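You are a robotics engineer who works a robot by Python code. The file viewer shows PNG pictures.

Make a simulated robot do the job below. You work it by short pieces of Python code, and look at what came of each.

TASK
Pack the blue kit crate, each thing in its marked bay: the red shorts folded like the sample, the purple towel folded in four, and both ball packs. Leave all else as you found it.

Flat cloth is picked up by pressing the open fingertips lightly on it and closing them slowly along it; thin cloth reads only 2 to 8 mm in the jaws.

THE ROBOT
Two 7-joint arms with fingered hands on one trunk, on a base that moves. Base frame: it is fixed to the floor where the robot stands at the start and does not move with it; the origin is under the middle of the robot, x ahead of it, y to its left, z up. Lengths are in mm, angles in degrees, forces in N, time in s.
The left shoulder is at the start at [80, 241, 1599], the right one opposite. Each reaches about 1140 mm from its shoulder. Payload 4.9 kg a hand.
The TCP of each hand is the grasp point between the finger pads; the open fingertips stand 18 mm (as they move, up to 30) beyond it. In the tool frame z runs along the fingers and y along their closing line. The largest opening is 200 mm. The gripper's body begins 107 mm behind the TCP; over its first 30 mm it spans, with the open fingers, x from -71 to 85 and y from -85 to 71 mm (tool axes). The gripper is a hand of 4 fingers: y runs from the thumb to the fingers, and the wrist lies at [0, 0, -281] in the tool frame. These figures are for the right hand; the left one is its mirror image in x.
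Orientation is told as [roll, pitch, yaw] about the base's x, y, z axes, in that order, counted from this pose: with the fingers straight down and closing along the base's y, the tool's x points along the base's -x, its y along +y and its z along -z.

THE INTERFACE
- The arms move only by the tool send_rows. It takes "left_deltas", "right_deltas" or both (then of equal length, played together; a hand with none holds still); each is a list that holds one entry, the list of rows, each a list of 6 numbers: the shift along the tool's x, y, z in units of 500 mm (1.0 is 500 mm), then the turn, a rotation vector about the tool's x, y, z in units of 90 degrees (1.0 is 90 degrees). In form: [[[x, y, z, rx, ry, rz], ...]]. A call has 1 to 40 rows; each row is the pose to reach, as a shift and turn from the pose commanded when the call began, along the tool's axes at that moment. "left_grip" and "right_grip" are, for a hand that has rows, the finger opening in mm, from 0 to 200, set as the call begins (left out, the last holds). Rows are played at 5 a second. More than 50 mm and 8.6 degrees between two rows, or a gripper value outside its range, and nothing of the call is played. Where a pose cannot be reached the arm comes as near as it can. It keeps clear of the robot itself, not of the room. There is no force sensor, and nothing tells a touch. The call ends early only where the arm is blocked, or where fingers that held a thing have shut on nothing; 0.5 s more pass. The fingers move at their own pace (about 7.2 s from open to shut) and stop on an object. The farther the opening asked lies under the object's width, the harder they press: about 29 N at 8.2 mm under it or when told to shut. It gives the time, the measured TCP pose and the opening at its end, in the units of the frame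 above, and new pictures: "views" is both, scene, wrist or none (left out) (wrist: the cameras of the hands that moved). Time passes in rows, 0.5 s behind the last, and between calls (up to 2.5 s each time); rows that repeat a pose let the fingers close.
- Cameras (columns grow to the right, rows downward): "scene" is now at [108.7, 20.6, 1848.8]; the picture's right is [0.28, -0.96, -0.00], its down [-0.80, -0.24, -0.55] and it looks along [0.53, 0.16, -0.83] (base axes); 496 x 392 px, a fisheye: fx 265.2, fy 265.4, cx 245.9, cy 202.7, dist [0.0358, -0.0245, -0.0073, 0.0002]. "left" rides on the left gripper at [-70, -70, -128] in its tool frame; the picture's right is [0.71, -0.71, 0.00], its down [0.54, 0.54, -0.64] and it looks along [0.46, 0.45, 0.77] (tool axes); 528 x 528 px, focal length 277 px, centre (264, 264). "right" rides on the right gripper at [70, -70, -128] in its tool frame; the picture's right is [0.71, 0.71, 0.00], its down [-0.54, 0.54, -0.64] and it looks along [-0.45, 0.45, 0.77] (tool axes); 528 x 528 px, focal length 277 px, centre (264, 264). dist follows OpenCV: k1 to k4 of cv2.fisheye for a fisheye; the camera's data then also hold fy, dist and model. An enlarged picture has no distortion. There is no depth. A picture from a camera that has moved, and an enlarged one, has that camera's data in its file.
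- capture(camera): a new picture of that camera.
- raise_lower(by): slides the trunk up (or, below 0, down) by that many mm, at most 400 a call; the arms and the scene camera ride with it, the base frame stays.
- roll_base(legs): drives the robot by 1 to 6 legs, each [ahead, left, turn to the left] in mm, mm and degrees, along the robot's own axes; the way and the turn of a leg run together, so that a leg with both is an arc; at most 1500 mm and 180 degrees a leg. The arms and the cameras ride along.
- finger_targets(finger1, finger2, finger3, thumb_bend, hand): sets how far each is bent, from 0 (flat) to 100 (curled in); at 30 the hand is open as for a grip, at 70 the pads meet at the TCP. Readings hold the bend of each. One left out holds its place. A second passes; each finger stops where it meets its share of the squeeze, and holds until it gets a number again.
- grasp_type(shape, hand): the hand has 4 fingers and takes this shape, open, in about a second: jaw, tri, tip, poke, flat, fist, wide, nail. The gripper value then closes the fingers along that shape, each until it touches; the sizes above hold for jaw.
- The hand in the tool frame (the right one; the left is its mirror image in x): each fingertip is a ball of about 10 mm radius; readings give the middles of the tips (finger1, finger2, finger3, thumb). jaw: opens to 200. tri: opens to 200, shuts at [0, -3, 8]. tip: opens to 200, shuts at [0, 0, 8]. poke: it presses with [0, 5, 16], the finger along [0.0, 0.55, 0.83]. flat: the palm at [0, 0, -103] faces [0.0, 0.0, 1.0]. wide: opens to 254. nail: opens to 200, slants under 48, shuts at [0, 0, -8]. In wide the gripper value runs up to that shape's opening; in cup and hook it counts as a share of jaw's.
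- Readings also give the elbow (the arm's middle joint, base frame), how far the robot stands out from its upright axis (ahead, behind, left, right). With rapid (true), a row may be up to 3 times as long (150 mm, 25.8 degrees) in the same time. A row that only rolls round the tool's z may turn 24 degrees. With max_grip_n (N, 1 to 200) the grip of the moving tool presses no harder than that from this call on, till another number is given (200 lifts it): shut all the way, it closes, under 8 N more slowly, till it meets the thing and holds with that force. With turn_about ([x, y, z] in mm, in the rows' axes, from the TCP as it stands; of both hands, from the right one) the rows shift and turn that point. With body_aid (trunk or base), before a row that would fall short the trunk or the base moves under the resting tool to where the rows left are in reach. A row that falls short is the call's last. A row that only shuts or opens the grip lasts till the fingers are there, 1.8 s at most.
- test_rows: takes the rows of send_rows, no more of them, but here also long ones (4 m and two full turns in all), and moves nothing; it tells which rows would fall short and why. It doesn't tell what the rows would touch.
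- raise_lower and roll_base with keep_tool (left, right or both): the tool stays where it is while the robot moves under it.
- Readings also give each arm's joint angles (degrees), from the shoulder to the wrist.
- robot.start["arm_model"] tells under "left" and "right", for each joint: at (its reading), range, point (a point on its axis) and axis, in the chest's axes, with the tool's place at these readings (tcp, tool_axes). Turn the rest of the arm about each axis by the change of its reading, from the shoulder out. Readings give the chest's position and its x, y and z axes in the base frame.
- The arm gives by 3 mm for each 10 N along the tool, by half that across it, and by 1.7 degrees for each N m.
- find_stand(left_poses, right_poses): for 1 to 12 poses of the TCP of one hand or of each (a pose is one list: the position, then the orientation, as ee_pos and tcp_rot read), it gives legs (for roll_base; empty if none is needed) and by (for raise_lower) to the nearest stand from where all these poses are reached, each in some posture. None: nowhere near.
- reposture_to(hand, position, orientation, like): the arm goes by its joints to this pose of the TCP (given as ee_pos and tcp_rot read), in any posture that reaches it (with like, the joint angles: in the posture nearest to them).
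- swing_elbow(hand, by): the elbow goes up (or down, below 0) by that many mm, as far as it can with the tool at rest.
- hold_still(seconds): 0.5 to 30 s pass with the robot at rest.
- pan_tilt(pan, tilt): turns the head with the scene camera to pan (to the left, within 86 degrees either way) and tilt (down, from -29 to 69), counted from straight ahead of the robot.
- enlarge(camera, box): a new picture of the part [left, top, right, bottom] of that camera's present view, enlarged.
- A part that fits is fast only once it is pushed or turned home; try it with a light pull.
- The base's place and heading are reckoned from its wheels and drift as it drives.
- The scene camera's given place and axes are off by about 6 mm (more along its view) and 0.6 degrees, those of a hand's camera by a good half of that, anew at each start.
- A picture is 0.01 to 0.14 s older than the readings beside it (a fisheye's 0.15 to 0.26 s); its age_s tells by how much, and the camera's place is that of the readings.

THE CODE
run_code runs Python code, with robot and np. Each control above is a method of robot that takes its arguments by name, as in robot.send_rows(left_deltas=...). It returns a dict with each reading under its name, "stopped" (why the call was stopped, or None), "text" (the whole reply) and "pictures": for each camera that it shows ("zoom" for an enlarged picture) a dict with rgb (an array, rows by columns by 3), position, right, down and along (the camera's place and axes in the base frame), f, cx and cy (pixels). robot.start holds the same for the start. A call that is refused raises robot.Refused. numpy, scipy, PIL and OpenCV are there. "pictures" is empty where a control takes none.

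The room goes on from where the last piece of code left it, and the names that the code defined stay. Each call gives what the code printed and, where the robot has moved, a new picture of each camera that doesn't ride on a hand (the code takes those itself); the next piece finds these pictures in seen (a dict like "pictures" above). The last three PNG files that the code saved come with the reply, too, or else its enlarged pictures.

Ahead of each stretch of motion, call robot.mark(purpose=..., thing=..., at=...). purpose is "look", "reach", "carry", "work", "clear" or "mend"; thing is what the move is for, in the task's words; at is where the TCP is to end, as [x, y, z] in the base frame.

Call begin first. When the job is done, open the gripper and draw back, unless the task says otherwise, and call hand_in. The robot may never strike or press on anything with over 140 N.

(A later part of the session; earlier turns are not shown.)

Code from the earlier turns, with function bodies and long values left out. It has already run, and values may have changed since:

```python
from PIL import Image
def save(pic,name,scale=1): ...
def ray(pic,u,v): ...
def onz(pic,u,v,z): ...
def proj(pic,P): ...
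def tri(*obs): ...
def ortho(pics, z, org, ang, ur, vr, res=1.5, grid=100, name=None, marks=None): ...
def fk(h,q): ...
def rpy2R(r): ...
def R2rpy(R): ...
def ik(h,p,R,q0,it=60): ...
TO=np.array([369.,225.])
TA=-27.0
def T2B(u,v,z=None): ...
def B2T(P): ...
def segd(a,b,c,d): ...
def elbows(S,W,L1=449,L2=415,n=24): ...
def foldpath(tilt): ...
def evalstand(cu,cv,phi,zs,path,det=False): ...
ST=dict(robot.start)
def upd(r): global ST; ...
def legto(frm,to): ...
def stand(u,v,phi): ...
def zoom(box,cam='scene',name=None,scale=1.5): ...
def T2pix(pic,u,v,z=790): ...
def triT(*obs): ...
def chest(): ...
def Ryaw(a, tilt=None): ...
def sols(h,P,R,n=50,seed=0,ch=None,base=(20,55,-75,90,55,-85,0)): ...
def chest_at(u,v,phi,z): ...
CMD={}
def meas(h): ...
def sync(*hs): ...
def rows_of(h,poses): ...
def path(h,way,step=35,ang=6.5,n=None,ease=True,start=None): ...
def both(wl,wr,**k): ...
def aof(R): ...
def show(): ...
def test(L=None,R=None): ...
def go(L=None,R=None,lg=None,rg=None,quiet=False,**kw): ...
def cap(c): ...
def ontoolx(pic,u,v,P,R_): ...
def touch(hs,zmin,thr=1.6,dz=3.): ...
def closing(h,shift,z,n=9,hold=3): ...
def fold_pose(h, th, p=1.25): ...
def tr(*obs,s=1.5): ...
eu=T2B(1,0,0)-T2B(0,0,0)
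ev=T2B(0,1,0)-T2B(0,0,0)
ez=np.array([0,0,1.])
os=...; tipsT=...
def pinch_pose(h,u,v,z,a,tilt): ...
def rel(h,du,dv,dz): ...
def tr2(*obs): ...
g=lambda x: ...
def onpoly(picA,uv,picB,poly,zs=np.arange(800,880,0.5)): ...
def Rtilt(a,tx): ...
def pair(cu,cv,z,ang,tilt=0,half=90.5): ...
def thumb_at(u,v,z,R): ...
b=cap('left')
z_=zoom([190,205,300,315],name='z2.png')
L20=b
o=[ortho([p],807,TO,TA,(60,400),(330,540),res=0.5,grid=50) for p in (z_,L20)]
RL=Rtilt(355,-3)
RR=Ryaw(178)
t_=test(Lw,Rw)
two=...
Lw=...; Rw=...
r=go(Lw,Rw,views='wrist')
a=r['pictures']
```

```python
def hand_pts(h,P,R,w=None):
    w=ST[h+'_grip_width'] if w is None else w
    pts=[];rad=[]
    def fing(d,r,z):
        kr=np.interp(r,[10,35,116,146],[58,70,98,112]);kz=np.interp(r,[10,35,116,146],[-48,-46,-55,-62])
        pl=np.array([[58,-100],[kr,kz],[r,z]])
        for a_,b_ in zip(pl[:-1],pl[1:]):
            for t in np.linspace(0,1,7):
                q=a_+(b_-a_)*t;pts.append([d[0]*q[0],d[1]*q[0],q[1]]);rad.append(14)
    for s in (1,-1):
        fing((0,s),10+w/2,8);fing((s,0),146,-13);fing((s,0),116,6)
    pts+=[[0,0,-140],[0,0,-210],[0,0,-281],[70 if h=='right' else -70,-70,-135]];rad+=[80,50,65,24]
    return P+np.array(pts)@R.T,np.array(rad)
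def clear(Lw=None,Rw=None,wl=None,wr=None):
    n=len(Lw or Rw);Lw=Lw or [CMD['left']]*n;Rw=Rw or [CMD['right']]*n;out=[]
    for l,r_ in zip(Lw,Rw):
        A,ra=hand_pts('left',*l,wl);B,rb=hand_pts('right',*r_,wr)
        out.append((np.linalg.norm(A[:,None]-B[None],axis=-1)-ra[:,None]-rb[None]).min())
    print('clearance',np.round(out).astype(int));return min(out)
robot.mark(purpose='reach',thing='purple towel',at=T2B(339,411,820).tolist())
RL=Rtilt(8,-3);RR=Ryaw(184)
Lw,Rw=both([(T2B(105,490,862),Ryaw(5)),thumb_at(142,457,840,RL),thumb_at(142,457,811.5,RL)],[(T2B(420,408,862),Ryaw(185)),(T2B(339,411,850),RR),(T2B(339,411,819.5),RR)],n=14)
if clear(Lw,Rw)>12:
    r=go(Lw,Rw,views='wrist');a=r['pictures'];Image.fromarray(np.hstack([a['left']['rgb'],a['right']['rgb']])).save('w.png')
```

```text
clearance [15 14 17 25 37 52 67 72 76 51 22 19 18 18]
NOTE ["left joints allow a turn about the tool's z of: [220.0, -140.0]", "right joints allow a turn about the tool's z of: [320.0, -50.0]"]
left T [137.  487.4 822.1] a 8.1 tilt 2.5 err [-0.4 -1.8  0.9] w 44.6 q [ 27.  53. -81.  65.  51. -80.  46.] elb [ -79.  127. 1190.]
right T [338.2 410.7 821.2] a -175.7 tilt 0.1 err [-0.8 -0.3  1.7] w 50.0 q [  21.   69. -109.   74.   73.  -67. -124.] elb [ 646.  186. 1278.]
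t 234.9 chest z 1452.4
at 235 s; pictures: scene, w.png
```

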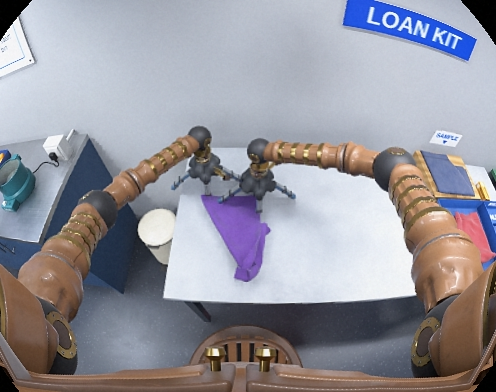

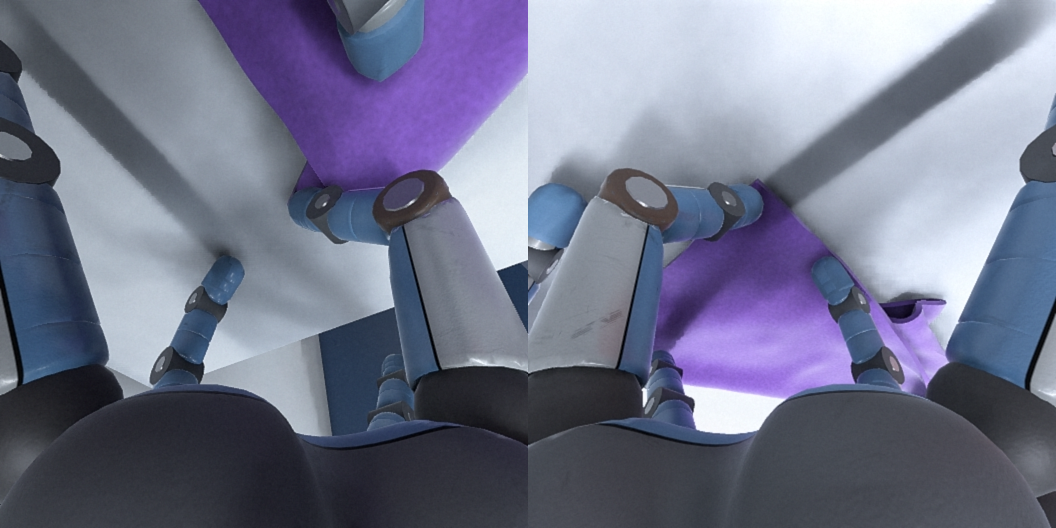

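```python
robot.mark(purpose='work',thing='purple towel',at=T2B(415,392,840).tolist())
Lp=[(CMD['left'][0]-1.2*ez,CMD['left'][1])]*12
r=go(L=Lp,R=closing('right',14,819.0),rg=0);print(ST['right_fingertips'])
r=go(R=path('right',[(T2B(350,396,838),RR),(T2B(418,394,842),RR)],n=9),views='both');b=r['pictures']['right'];c=cap('left')
Image.fromarray(np.hstack([c['rgb'],b['rgb']])).save('w.png')
z_=zoom([185,170,305,290],name='z2.png')
```

```text
NOTE ["left joints allow a turn about the tool's z of: [220.0, -140.0]", "right joints allow a turn about the tool's z of: [320.0, -50.0]"]
left T [136.9 488.5 822.2] a 8.1 tilt 2.4 err [-0.5 -0.7  2.2] w 44.6 q [ 27.  53. -81.  64.  52. -80.  45.] elb [ -78.  129. 1191.]
right T [339.5 398.3 821.2] a -175.7 tilt 0.2 err [-0.5  1.3  2.2] w 1.4 q [  23.   69. -110.   77.   72.  -67. -122.] elb [ 654.  183. 1277.]
t 237.8 chest z 1452.2
[[124.2, 0.1, 1.9], [-0.6, 13.5, 7.6], [-127.6, -0.1, 1.2], [0.7, -8.3, 7.8]]
NOTE ["right joints allow a turn about the tool's z of: [330.0, -50.0]"]
left T [139.2 488.  822.6] a 8.3 tilt 2.3 err [ 1.8 -1.2  2.6] w 44.6 q [ 27.  53. -81.  64.  52. -80.  46.] elb [ -77.  128. 1191.]
right T [416.3 393.6 841.2] a -175.6 tilt 0.4 err [-1.7 -0.4 -0.8] w 1.1 q [  32.   71. -112.   84.   72.  -67. -125.] elb [ 723.  162. 1293.]
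t 240.2 chest z 1452.9
at 240 s; pictures: scene, w.png, z2.png
```

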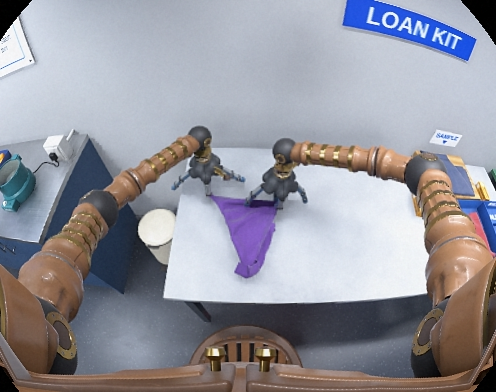

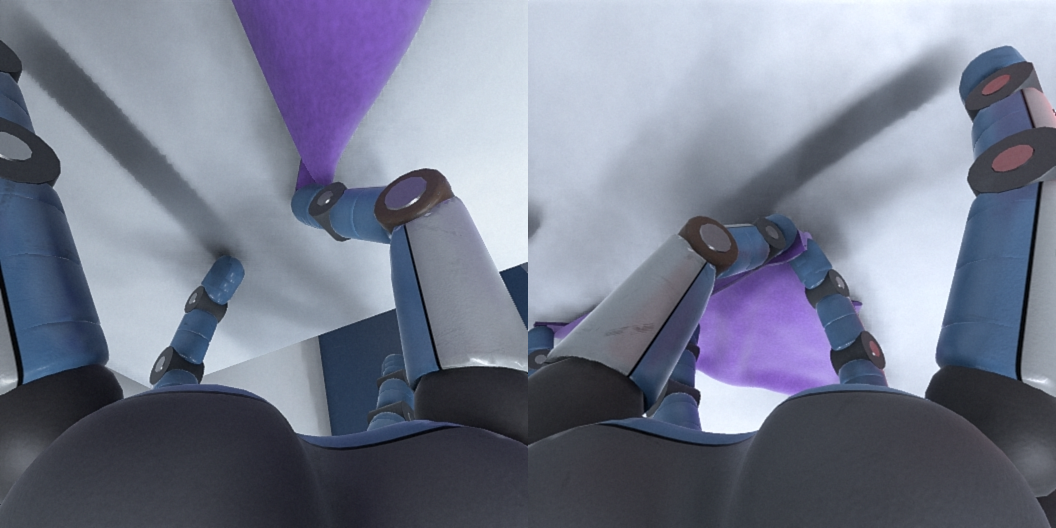

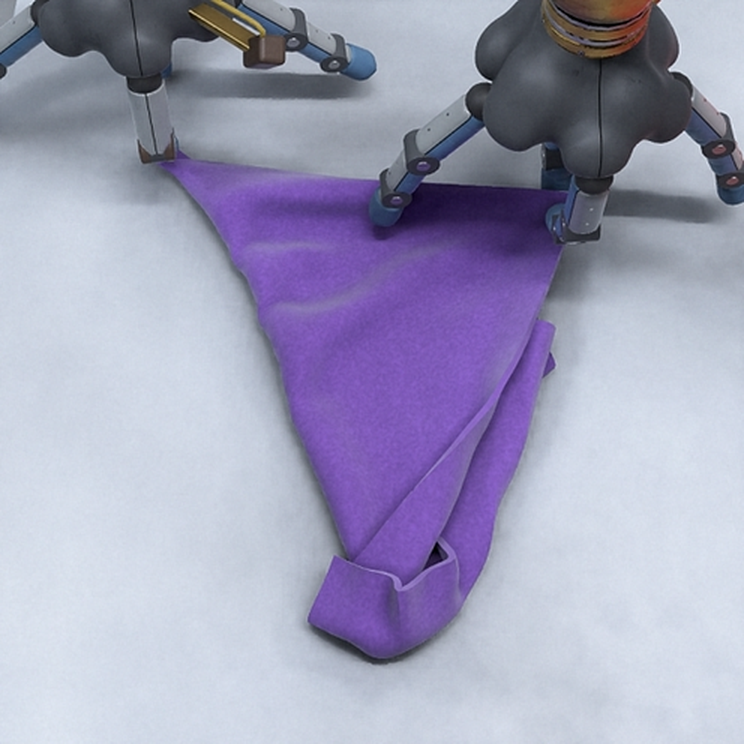

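```python
RL=Ryaw(12)
Lw=path('left',[(T2B(137,485,845),RL),(T2B(150,430,860),RL)],n=7)
clear(Lw,None,46,0)
r=go(L=Lw,lg=50,views='wrist');a={'left':r['pictures']['left'],'right':cap('right')}
Image.fromarray(np.hstack([a['left']['rgb'],a['right']['rgb']])).save('w.png')
z_=zoom([185,170,305,290],name='z2.png');two(180,410,240,400,z=810)
```

```text
clearance [75 83 86 86 72 57 43]
NOTE ["left joints allow a turn about the tool's z of: [230.0, -130.0]"]
left T [150.1 428.7 859.6] a 11.8 tilt 0.1 err [ 0.1 -1.3 -0.4] w 48.2 q [ 34.  52. -83.  80.  51. -88.  56.] elb [-112.  102. 1179.]
right T [417.9 393.9 841.1] a -175.7 tilt 0.1 err [-0.1 -0.1 -0.9] w 1.1 q [  32.   71. -112.   84.   72.  -68. -125.] elb [ 723.  162. 1293.]
t 242.1 chest z 1452.8
at 243 s; pictures: scene, w.png, z2.png, o.png
```

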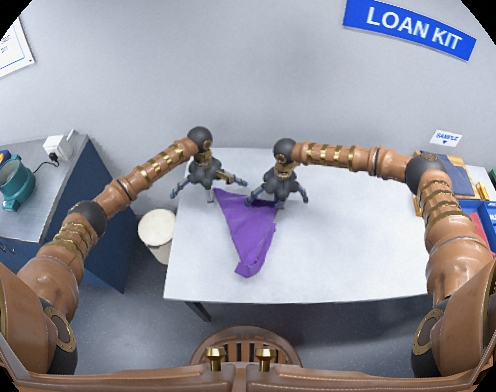

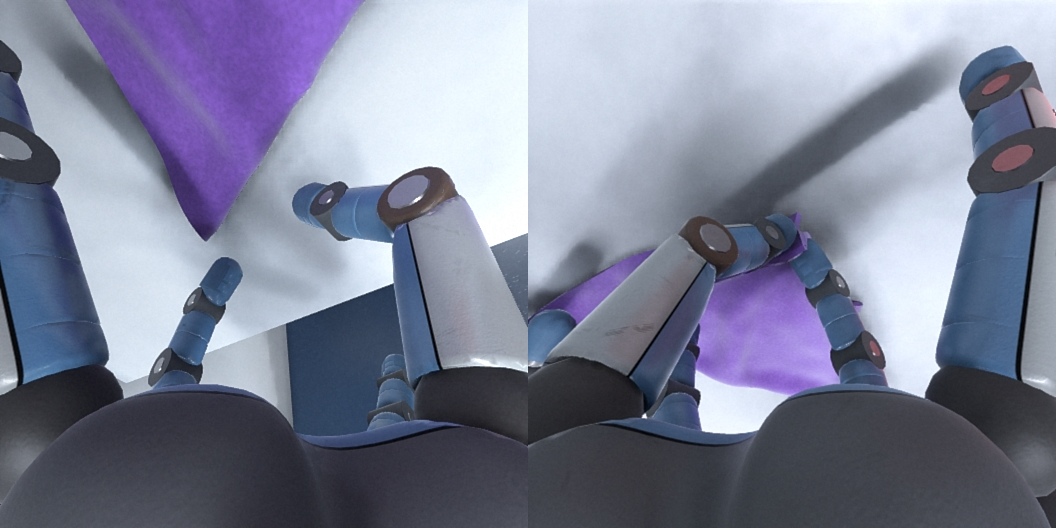

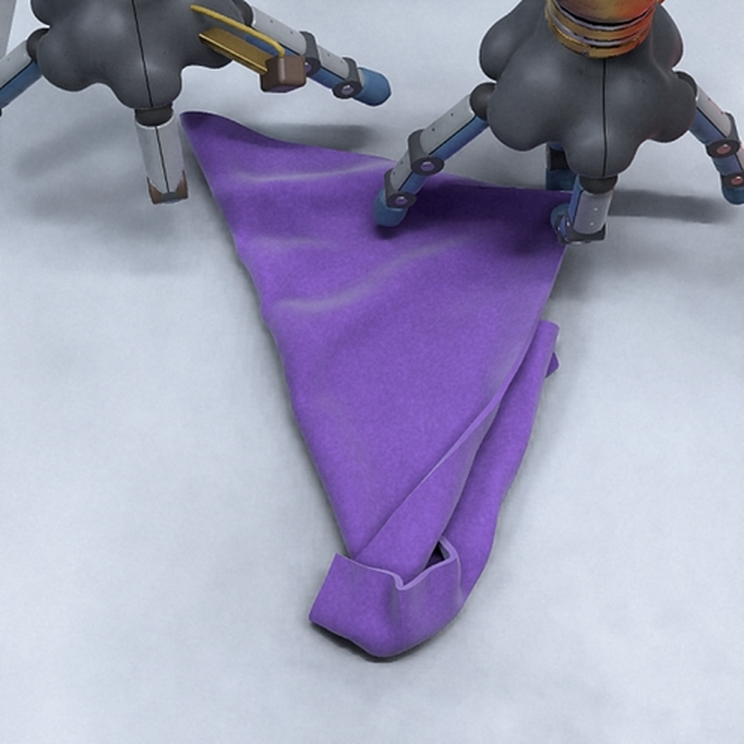

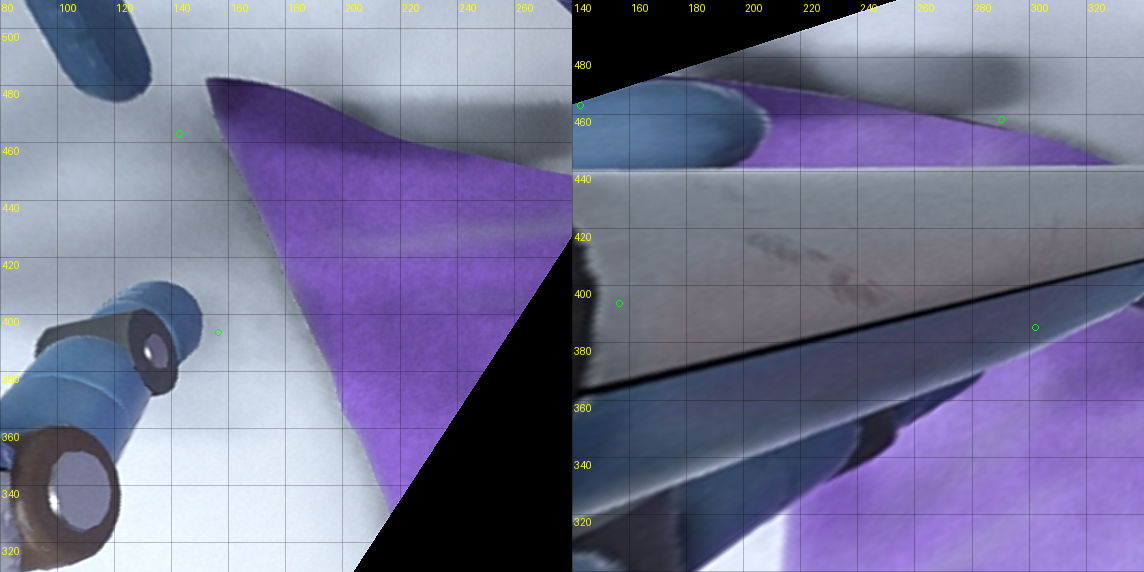

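```python
robot.mark(purpose='reach',thing='purple towel',at=T2B(186,431,821).tolist())
RL=Ryaw(22)
Lw=path('left',[(T2B(186,431,850),RL),(T2B(186,431,820),RL)],n=8)
if clear(Lw,None,50,0)>10:
    r=go(L=Lw,views='wrist');p1=r['pictures']['left']
    r=go(L=closing('left',-14,819.5),lg=0,views='wrist');p2=r['pictures']['left'];print(ST['left_fingertips'])
    Lw,Rw=both([(T2B(186,410,900),Ryaw(14))],[(T2B(420,385,900),Ryaw(182))],n=7)
    r=go(Lw,Rw,views='wrist');a=r['pictures']
    Image.fromarray(np.vstack([np.hstack([p1['rgb'],p2['rgb']]),np.hstack([a['left']['rgb'],a['right']['rgb']])])).save('w.png')
    z_=zoom([185,160,305,280],name='z2.png')
```

```text
clearance [45 48 50 41 37 37 29 21]
NOTE ["left joints allow a turn about the tool's z of: [250.0, -120.0]"]
left T [186.  431.  823.2] a 22.2 tilt 0.1 err [-0.   0.   3.2] w 50.4 q [ 28.  49. -81.  74.  48. -85.  66.] elb [ -74.  108. 1166.]
right T [418.1 393.5 841.1] a -175.7 tilt 0.2 err [ 0.1 -0.5 -0.9] w 1.1 q [  32.   71. -112.   84.   72.  -68. -125.] elb [ 723.  162. 1293.]
t 245.0 chest z 1453.0
NOTE ["left joints allow a turn about the tool's z of: [250.0, -120.0]"]
left T [190.8 418.  821.6] a 22.3 tilt 0.1 err [-0.4 -0.   2.1] w 12.2 q [ 29.  48. -82.  76.  47. -86.  67.] elb [ -78.  100. 1159.]
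right T [418.1 393.7 841. ] a -175.7 tilt 0.2 err [ 0.1 -0.3 -1. ] w 1.1 q [  32.   71. -112.   84.   72.  -68. -125.] elb [ 723.  162. 1293.]
t 248.0 chest z 1452.8
[[-117.1, 0.7, 5.7], [0.0, 12.7, 5.7], [119.7, -0.2, 3.8], [-0.1, -9.8, 6.5]]
NOTE ["left joints allow a turn about the tool's z of: [240.0, -130.0]", "right joints allow a turn about the tool's z of: [330.0, -50.0]"]
left T [186.3 408.9 899.2] a 14.1 tilt 0.3 err [ 0.3 -1.1 -0.8] w 11.9 q [ 32.  52. -82.  86.  51. -94.  63.] elb [-105.  108. 1181.]
right T [419.8 385.5 899.3] a -177.5 tilt 0.3 err [-0.2  0.5 -0.7] w 0.7 q [  35.   75. -110.   92.   74.  -71. -120.] elb [ 746.  162. 1325.]
t 250.1 chest z 1452.1
at 251 s; pictures: scene, w.png, z2.png
```

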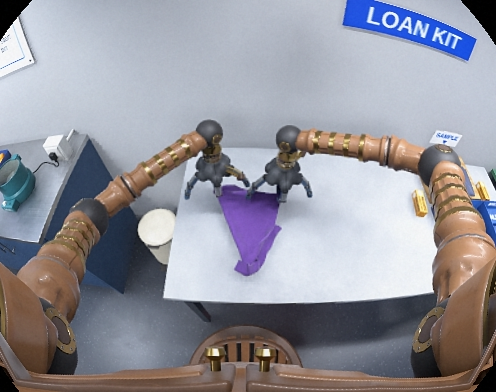

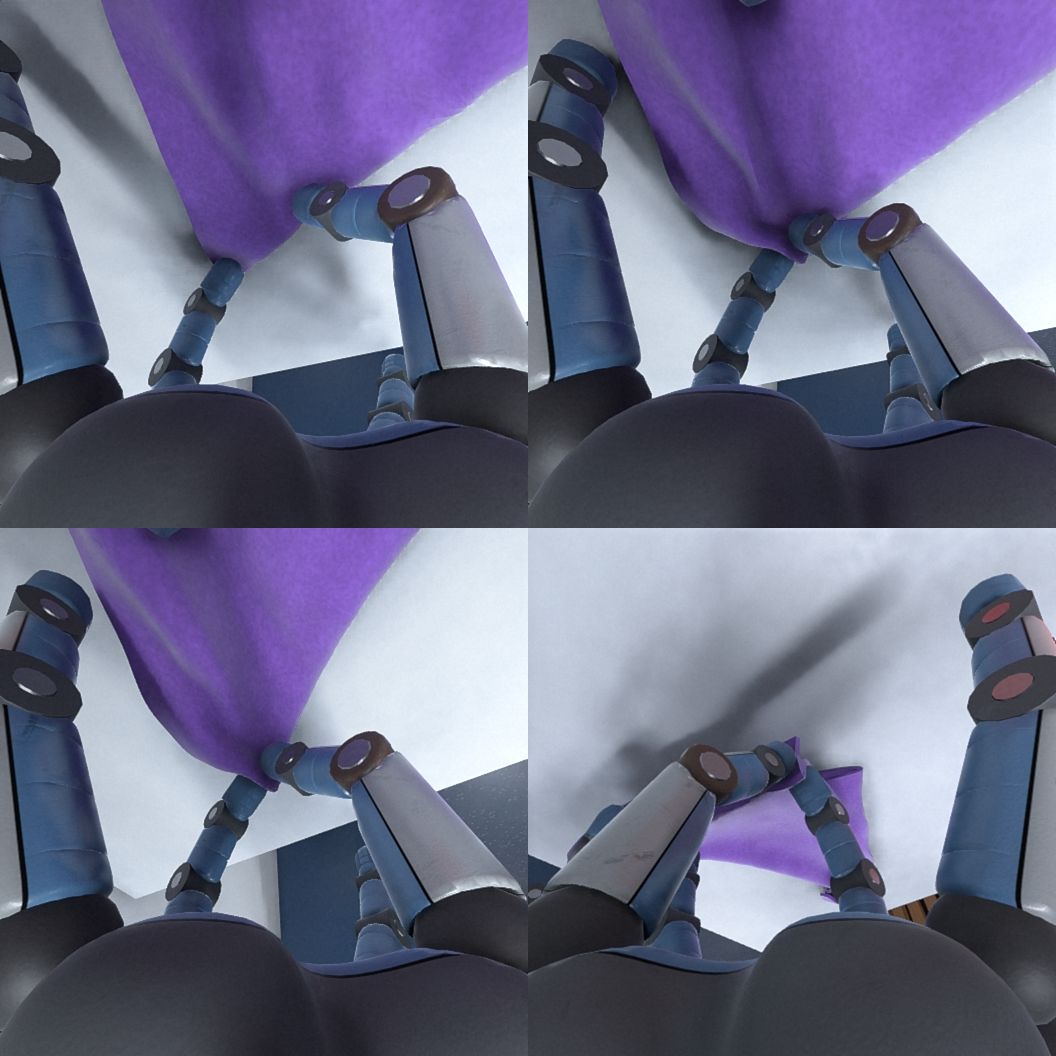

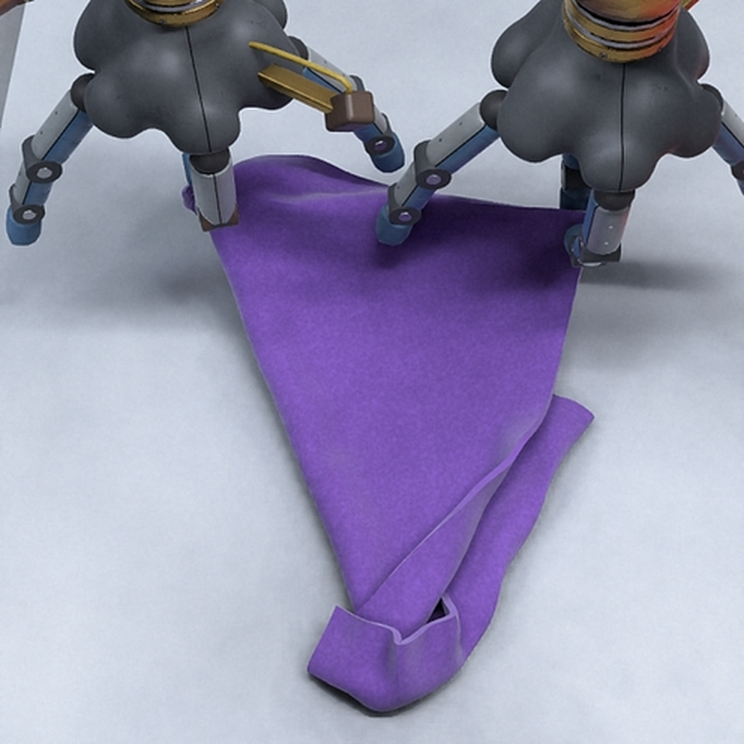

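```python
robot.mark(purpose='work',thing='purple towel',at=T2B(560,330,1310).tolist())
def pair(cu,cv,z,ang,tilt=0,half=120,dz=0):
    d=np.array([np.cos(np.radians(ang)),np.sin(np.radians(ang))]);ax=d[0]*eu+d[1]*ev;out=[]
    for h,s,a0 in (('left',-1,15),('right',1,186)):
        R=Ryaw(a0+ang,tilt*ax);t=ST[h+'_fingertips'];y=(t[1][1]+t[3][1])/2
        out.append((T2B(cu+s*half*d[0],cv+s*half*d[1],z+s*dz)-y*R[:,1],R))
    return out
W=[pair(320,340,980,-12),pair(340,290,1050,-25)]
Lw,Rw=both([w[0] for w in W],[w[1] for w in W],n=9);clear(Lw,Rw,0,0)
r=go(Lw,Rw)
r=upd(robot.raise_lower(by=255));sync();show()
a={'left':cap('left'),'right':cap('right')};Image.fromarray(np.hstack([a['left']['rgb'],a['right']['rgb']])).save('w.png')
z_=zoom([185,125,335,275],name='z2.png')
```

```text
clearance [23 20 17 15 12  9  8  9 11]
NOTE ["left joints allow a turn about the tool's z of: [230.0, -120.0]", "right joints allow a turn about the tool's z of: [270.0, -90.0]"]
left T [ 232.   337.4 1049.2] a -10.0 tilt 0.2 err [ 1.  -2.1 -0.8] w 11.9 q [  33.   66.  -85.  106.   67. -101.   59.] elb [-138.  151. 1271.]
right T [ 451.2  240.3 1048.3] a 161.1 tilt 0.3 err [ 1.8 -0.7 -1.7] w 0.7 q [  49.   84. -104.  125.   76.  -82.  -83.] elb [ 842.  109. 1393.]
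t 253.6 chest z 1452.3
left T [ 232.4  339.3 1303.3] a -9.9 tilt 0.1 err [0. 0. 0.] w 11.9 q [  33.   66.  -85.  106.   67. -101.   59.] elb [-137.  151. 1526.]
right T [ 450.6  241.7 1302.4] a 161.2 tilt 0.1 err [0. 0. 0.] w 0.7 q [  49.   84. -104.  125.   77.  -82.  -83.] elb [ 841.  110. 1650.]
t 257.2 chest z 1707.6
at 258 s; pictures: scene, w.png, z2.png
```

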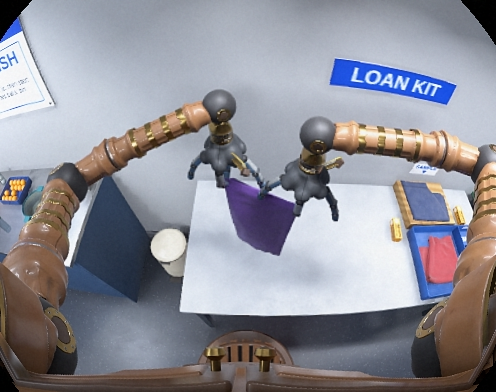

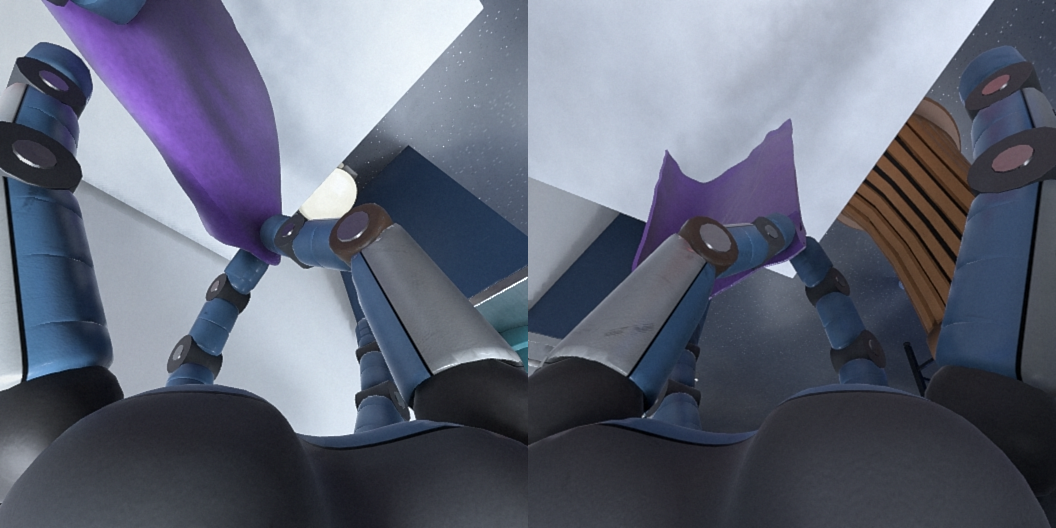

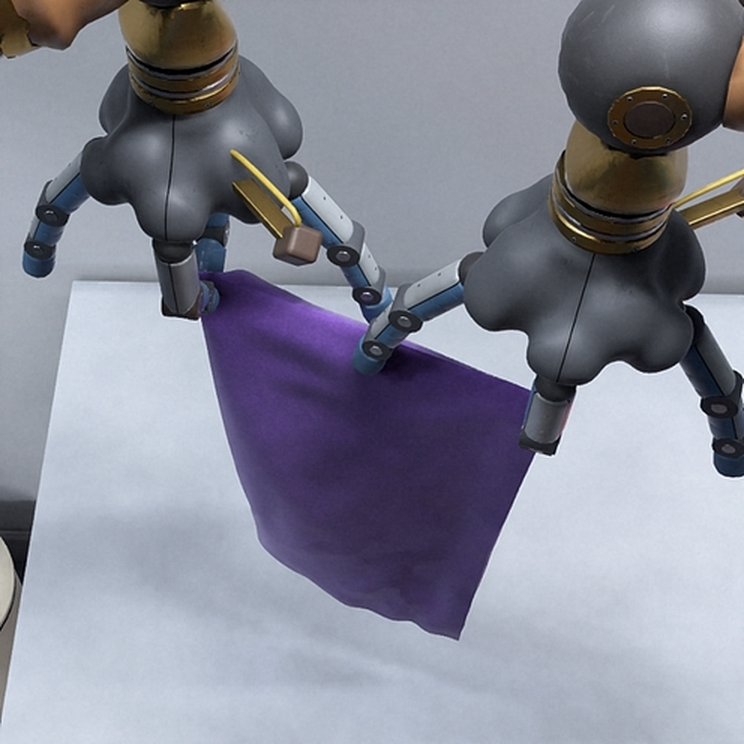

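```python
R21=a['right']
B_,e=tr2((R21,262,119),(z_,459/1.5,640/1.5));print('B',B_,e)
for nm,p in (('B',(262,119)),('mid',(230,145)),('V',(177,182)),('V2',(160,175)),('A',(139,150))):print(nm,B2T(onz(R21,*p,B_[2])))
print('scene left bottom',B2T(onz(z_,258/1.5,540/1.5,B_[2])))
zr=zoom([90,100,300,310],'right');Image.fromarray(g(zr['rgb'])).resize((800,800),Image.LANCZOS).save('z1.png')
```

```text
B [435.6 241.3 927. ] [2.1, 2.1]
B [437.3 240.2 927. ]
mid [375.5 272.3 927. ]
V [267.6 337.8 927. ]
V2 [267.  369.9 927. ]
A [296.2 413.5 927. ]
scene left bottom [254.9 340.3 927. ]
at 260 s; pictures: z1.png
```

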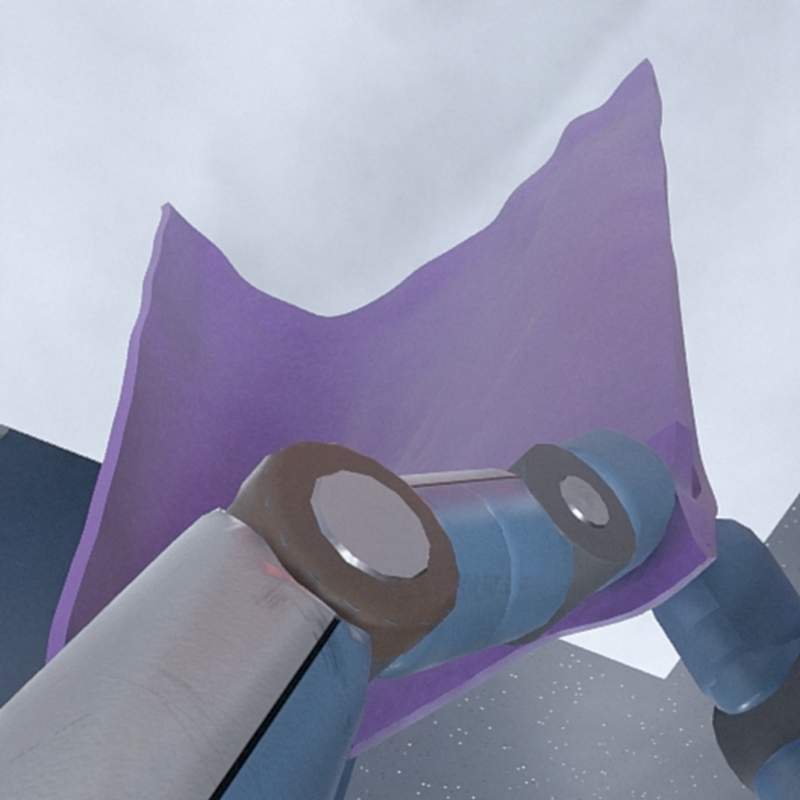

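```python
leg=legto(ST['robot x, y, heading'],stand(535,-292,0));leg[2]=0.;print(leg)
r=upd(robot.roll_base(legs=[leg]));sync();print(B2T(ST['robot x, y, heading']))
def pair(cu,cv,z,ang,tilt=0,half=121,al=15,ar=186):
    d=np.array([np.cos(np.radians(ang)),np.sin(np.radians(ang))]);ax=d[0]*eu+d[1]*ev;out=[]
    for h,s,a0 in (('left',-1,al),('right',1,ar)):
        R=Ryaw(a0+ang,tilt*ax);t=ST[h+'_fingertips'];y=(t[1][1]+t[3][1])/2
        out.append((T2B(cu+s*half*d[0],cv+s*half*d[1],z)-y*R[:,1],R))
    return out
S_=np.array([673,388.]);n_=np.array([-1,-1])/np.sqrt(2)
W=[pair(*S_,1355,-45,al=33)]
Lw,Rw=both([w[0] for w in W],[w[1] for w in W],n=10);clear(Lw,Rw,0,0)
t_=test(Lw,Rw)
if 'every row is in reach' in t_['text']:
    r=go(Lw,Rw)
    r=upd(robot.raise_lower(by=-160));sync();show()
    a={'left':cap('left'),'right':cap('right')};Image.fromarray(np.hstack([a['left']['rgb'],g(a['right']['rgb'])])).save('w.png')
    pl=[(8,1172),(40,1156),(80,1122),(180,1028),(280,935),(335,890)]
    W=[pair(*(S_+s*n_),z,-45,al=33) for s,z in pl]
    Lw,Rw=both([w[0] for w in W],[w[1] for w in W],n=24);t_=test(Lw,Rw)
```

```text
[5.471679947406912, -243.25206148240304, 0.0]
[ 542.8 -287.5   62.8]
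clearance [13 15 19 22 26 30 34 38 40 42]
TEST: every row is in reach
left fingertips at the last pose, as now bent (base frame): [[1193.0, 307.0, 1349.0], [1109.0, 392.0, 1350.0], [1013.0, 453.0, 1349.0], [1096.0, 372.0, 1349.0]]
right fingertips at the last pose, as now bent (base frame): [[1226.0, 46.0, 1349.0], [1169.0, 146.0, 1348.0], [1132.0, 258.0, 1349.0], [1186.0, 155.0, 1346.0]]
NOTE ["left joints allow a turn about the tool's z of: [220.0, -130.0]", "right joints allow a turn about the tool's z of: [250.0, -90.0]"]
left T [ 586.4  472.1 1355.4] a -12.0 tilt 0.0 err [-0.7  0.   0.4] w 11.9 q [ 12.  74. -77.  76.  71. -98.  48.] elb [ 247.  225. 1594.]
right T [ 757.5  304.5 1355.5] a 141.3 tilt 0.1 err [-1.9  1.   0.5] w 0.7 q [ 54.  86. -97. 119.  83. -85. -75.] elb [1115.   91. 1676.]
t 264.9 chest z 1707.7
left T [ 585.8  471.4 1196.3] a -12.1 tilt 0.4 err [0. 0. 0.] w 11.9 q [ 12.  74. -77.  75.  72. -98.  48.] elb [ 246.  225. 1437.]
right T [ 757.4  303.6 1196.4] a 141.3 tilt 0.1 err [0. 0. 0.] w 0.7 q [ 54.  87. -97. 119.  84. -85. -75.] elb [1115.   91. 1520.]
t 267.5 chest z 1547.0
TEST: every row is in reach
left fingertips at the last pose, as now bent (base frame): [[875.0, 204.0, 883.0], [791.0, 289.0, 884.0], [695.0, 350.0, 884.0], [779.0, 270.0, 883.0]]
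right fingertips at the last pose, as now bent (base frame): [[909.0, -58.0, 882.0], [853.0, 42.0, 881.0], [816.0, 154.0, 882.0], [870.0, 51.0, 879.0]]
at 268 s; pictures: scene, w.png
```

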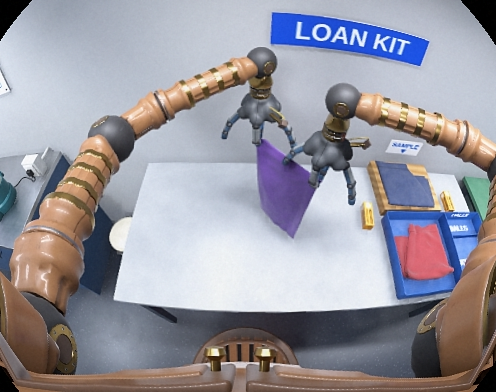

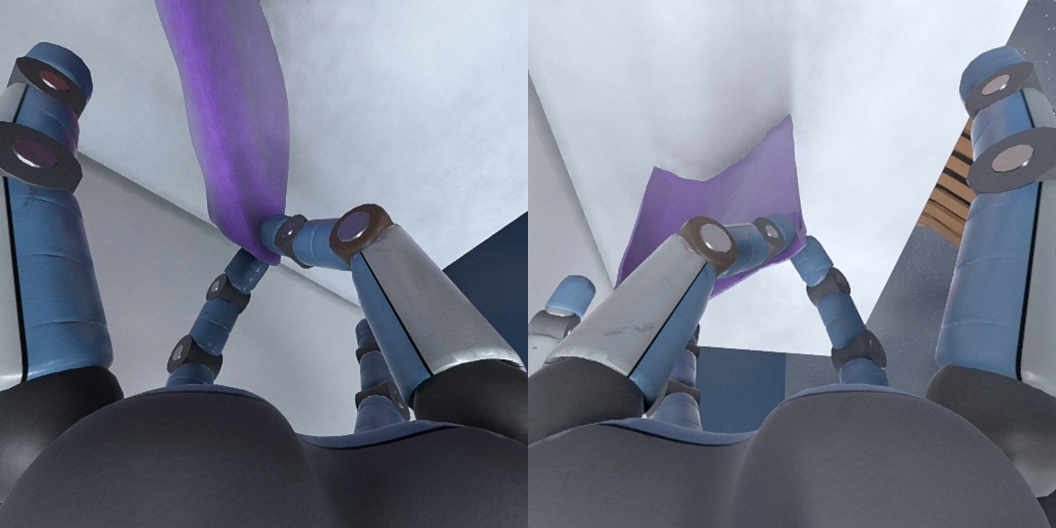

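```python
r=go(Lw,Rw,views='wrist');a=r['pictures'];Image.fromarray(np.hstack([a['left']['rgb'],g(a['right']['rgb'])])).save('w.png')
z_=zoom([190,160,340,310],name='z2.png')
```

```text
NOTE ["left joints allow a turn about the tool's z of: [250.0, -170.0]", "right joints allow a turn about the tool's z of: [260.0, -160.0]"]
left T [347.  234.8 888.9] a -12.1 tilt 0.2 err [-3.2 -0.3 -1.1] w 11.9 q [  60.   53. -116.  107.   47.  -81.   48.] elb [  17.    2. 1267.]
right T [520.1  67.7 888.3] a 140.7 tilt 0.5 err [-2.4  1.1 -1.7] w 0.7 q [  28.   55. -124.  115.   43.  -80.  -39.] elb [ 918.  120. 1271.]
t 273.6 chest z 1547.7
at 274 s; pictures: scene, w.png, z2.png
```

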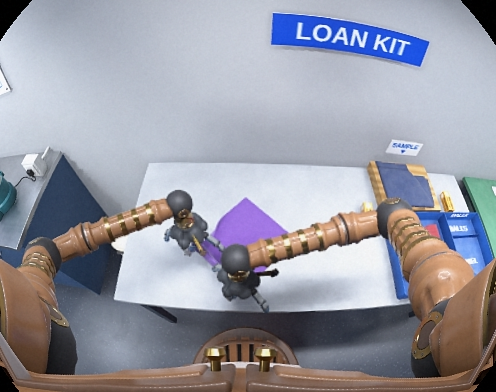

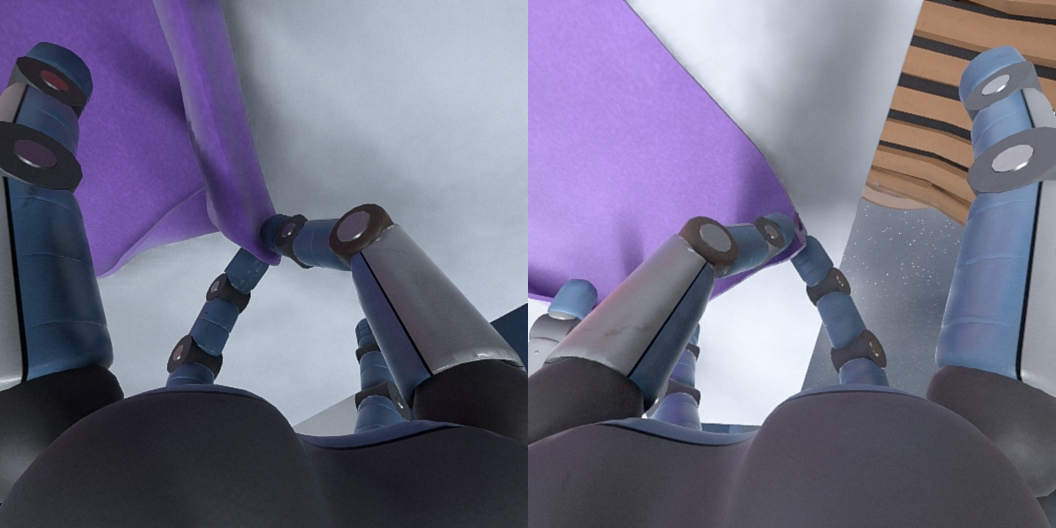

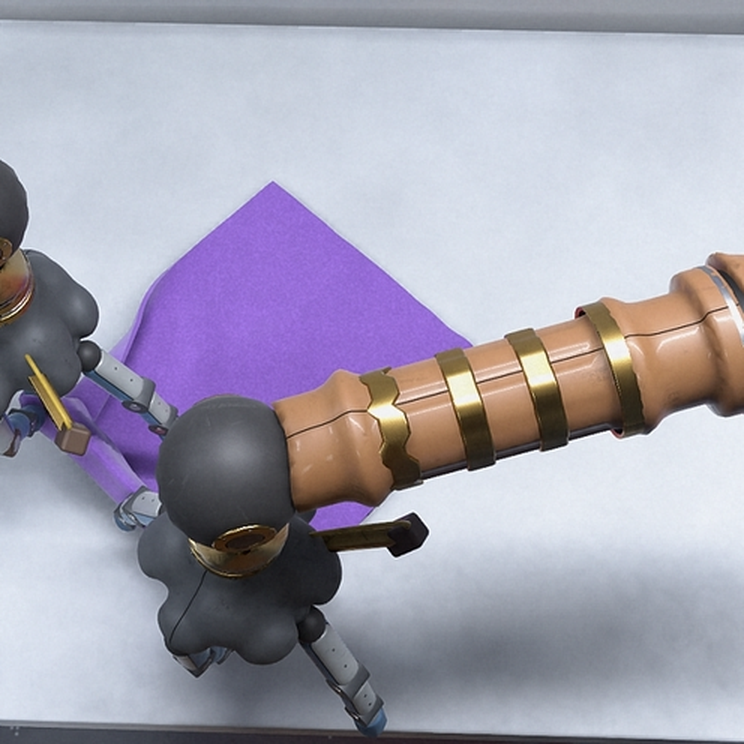

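```python
O2=T2B(500,215)[:2];A2=TA-45
def F2B(p,q,z=800.):
    c,s=np.cos(np.radians(A2)),np.sin(np.radians(A2));return np.array([O2[0]+c*p-s*q,O2[1]+s*p+c*q,z])
def B2F(P):
    c,s=np.cos(np.radians(A2)),np.sin(np.radians(A2));d=np.asarray(P)[:2]-O2;return np.array([c*d[0]+s*d[1],-s*d[0]+c*d[1],P[2]])
o=[ortho([p],806,O2,A2,(-220,220),(-160,280),res=0.85,grid=50) for p in (z_,a['left'],a['right'])]
Image.fromarray(np.hstack(o)).save('o.png')
print([B2F(meas(h)[0]) for h in ('left','right')])
```

```text
[array([-122.2,  -94.2,  888.9]), array([118.4, -90. , 888.3])]
at 274 s; pictures: o.png
```

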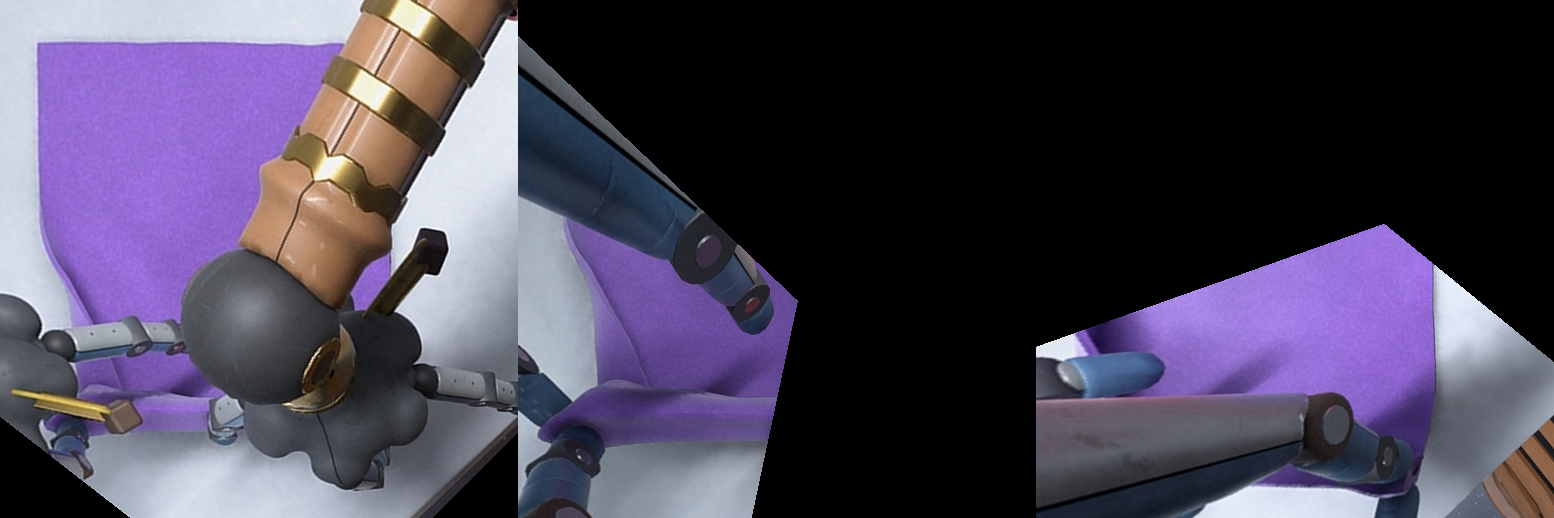

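```python
sync()
def FP(h,p,q,z,a,tilt=None):
    R=Ryaw(a,tilt);t=ST[h+'_fingertips'];y=(t[1][1]+t[3][1])/2
    return F2B(p,q,z)-y*R[:,1],R
Lw,Rw=both([FP('left',-128,-116,850,-18),FP('left',-131,-128,833,-20)],[FP('right',112,-116,850,141),FP('right',109,-128,831,141)],n=7);clear(Lw,Rw,0,0)
r=go(Lw,Rw)
Lw=[CMD['left']]*4+path('left',[(F2B(-140,-165,831),Ryaw(-20)),(F2B(-165,-205,832),Ryaw(-20)),(F2B(-200,-215,900),Ryaw(-20))],n=13)
Rw=[CMD['right']]*4+path('right',[(F2B(109,-165,829),Ryaw(141)),(F2B(112,-205,830),Ryaw(141)),(F2B(150,-190,900),Ryaw(141))],n=13)
clear(Lw,Rw,36,36);t_=test(Lw,Rw)
if 'every row is in reach' in t_['text']:
    r=go(Lw,Rw,lg=36,rg=36,views='wrist');a=r['pictures'];Image.fromarray(np.hstack([a['left']['rgb'],g(a['right']['rgb'])])).save('w.png')
    z_=zoom([170,170,320,320],name='z2.png')
```

```text
clearance [40 38 36 34 32 30 29]
NOTE ["left joints allow a turn about the tool's z of: [240.0, -170.0]", "right joints allow a turn about the tool's z of: [250.0, -170.0]"]
left T [316.4 216.2 833.1] a -19.6 tilt 0.5 err [0.  0.4 0.1] w 11.9 q [  63.   53. -123.  103.   44.  -73.   38.] elb [   6.  -20. 1263.]
right T [487.9  48.8 831.5] a 141.0 tilt 0.0 err [0.2 0.1 0.5] w 0.7 q [  24.   49. -125.  107.   40.  -77.  -38.] elb [ 880.  104. 1239.]
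t 276.0 chest z 1547.7
clearance [29 29 29 29 29 30 31 32 37 42 44 47 48 50 53 57 61]
TEST: every row is in reach
left fingertips at the last pose, as now bent (base frame): [[725.0, 229.0, 894.0], [652.0, 324.0, 896.0], [566.0, 398.0, 895.0], [639.0, 307.0, 895.0]]
right fingertips at the last pose, as now bent (base frame): [[825.0, -119.0, 893.0], [767.0, -20.0, 893.0], [730.0, 93.0, 895.0], [785.0, -10.0, 891.0]]
NOTE ["left joints allow a turn about the tool's z of: [230.0, -180.0]", "right joints allow a turn about the tool's z of: [240.0, -180.0]"]
left T [206.3 204.2 900.8] a -19.6 tilt 0.4 err [-0.3 -0.2  0.8] w 35.6 q [  74.   64. -124.  112.   52.  -72.   32.] elb [ -71.  -69. 1334.]
right T [472.3 -26.2 900.8] a 141.1 tilt 0.4 err [ 0.6 -0.8  0.8] w 36.7 q [  22.   48. -124.  119.   38.  -87.  -29.] elb [ 867.  100. 1232.]
t 280.6 chest z 1547.7
at 281 s; pictures: scene, w.png, z2.png
```

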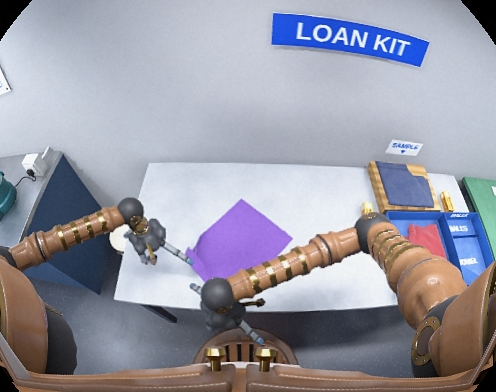

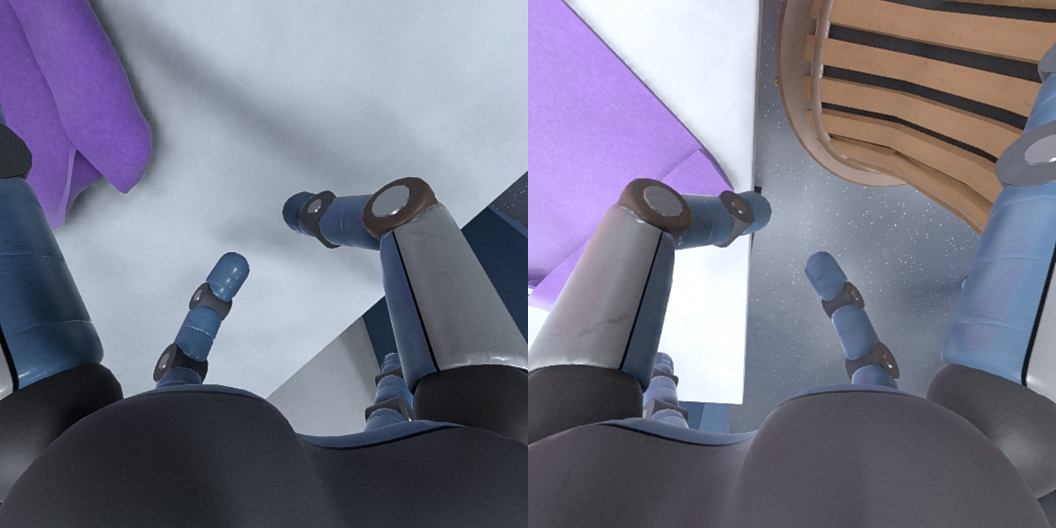

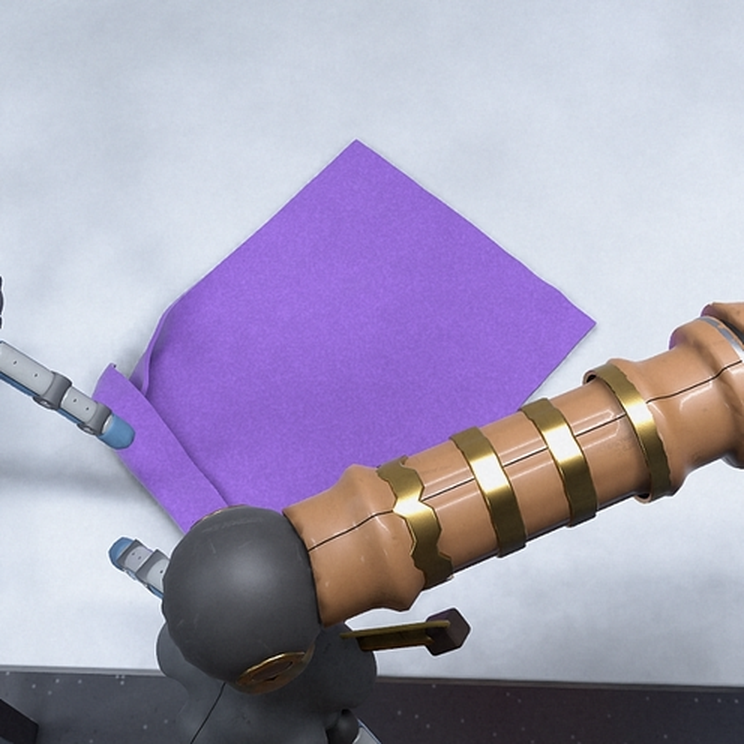

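```python
o=[ortho([p],808,O2,A2,(-220,220),(-220,260),res=0.85,grid=50) for p in (z_,a['left'],a['right'])]
Image.fromarray(np.hstack(o)).save('o.png')
print('shorts case');clear([(T2B(529,313,820),Ryaw(341))],[(T2B(743,322,820),Ryaw(161))],72,72)
for sp in (180,190,200):
    print(sp);clear([(T2B(0,0,820),Ryaw(-t)) for t in (12,15,18,21,24,27,30)],[(T2B(sp,0,820),Ryaw(180-t)) for t in (12,15,18,21,24,27,30)],56,56)
print('A',B2F(onz(z_,357/1.5,140/1.5,806)),'B',B2F(onz(z_,596/1.5,323/1.5,806)))
```

```text
shorts case
clearance [29]
180
clearance [ 4  0 -2 -3 -1  2  5]
190
clearance [12 10  7  7  8 10 13]
200
clearance [14 19 17 17 17 19 22]
A [-195.8  223.1  806. ] B [102.1 234.9 806. ]
at 281 s; pictures: o.png
```

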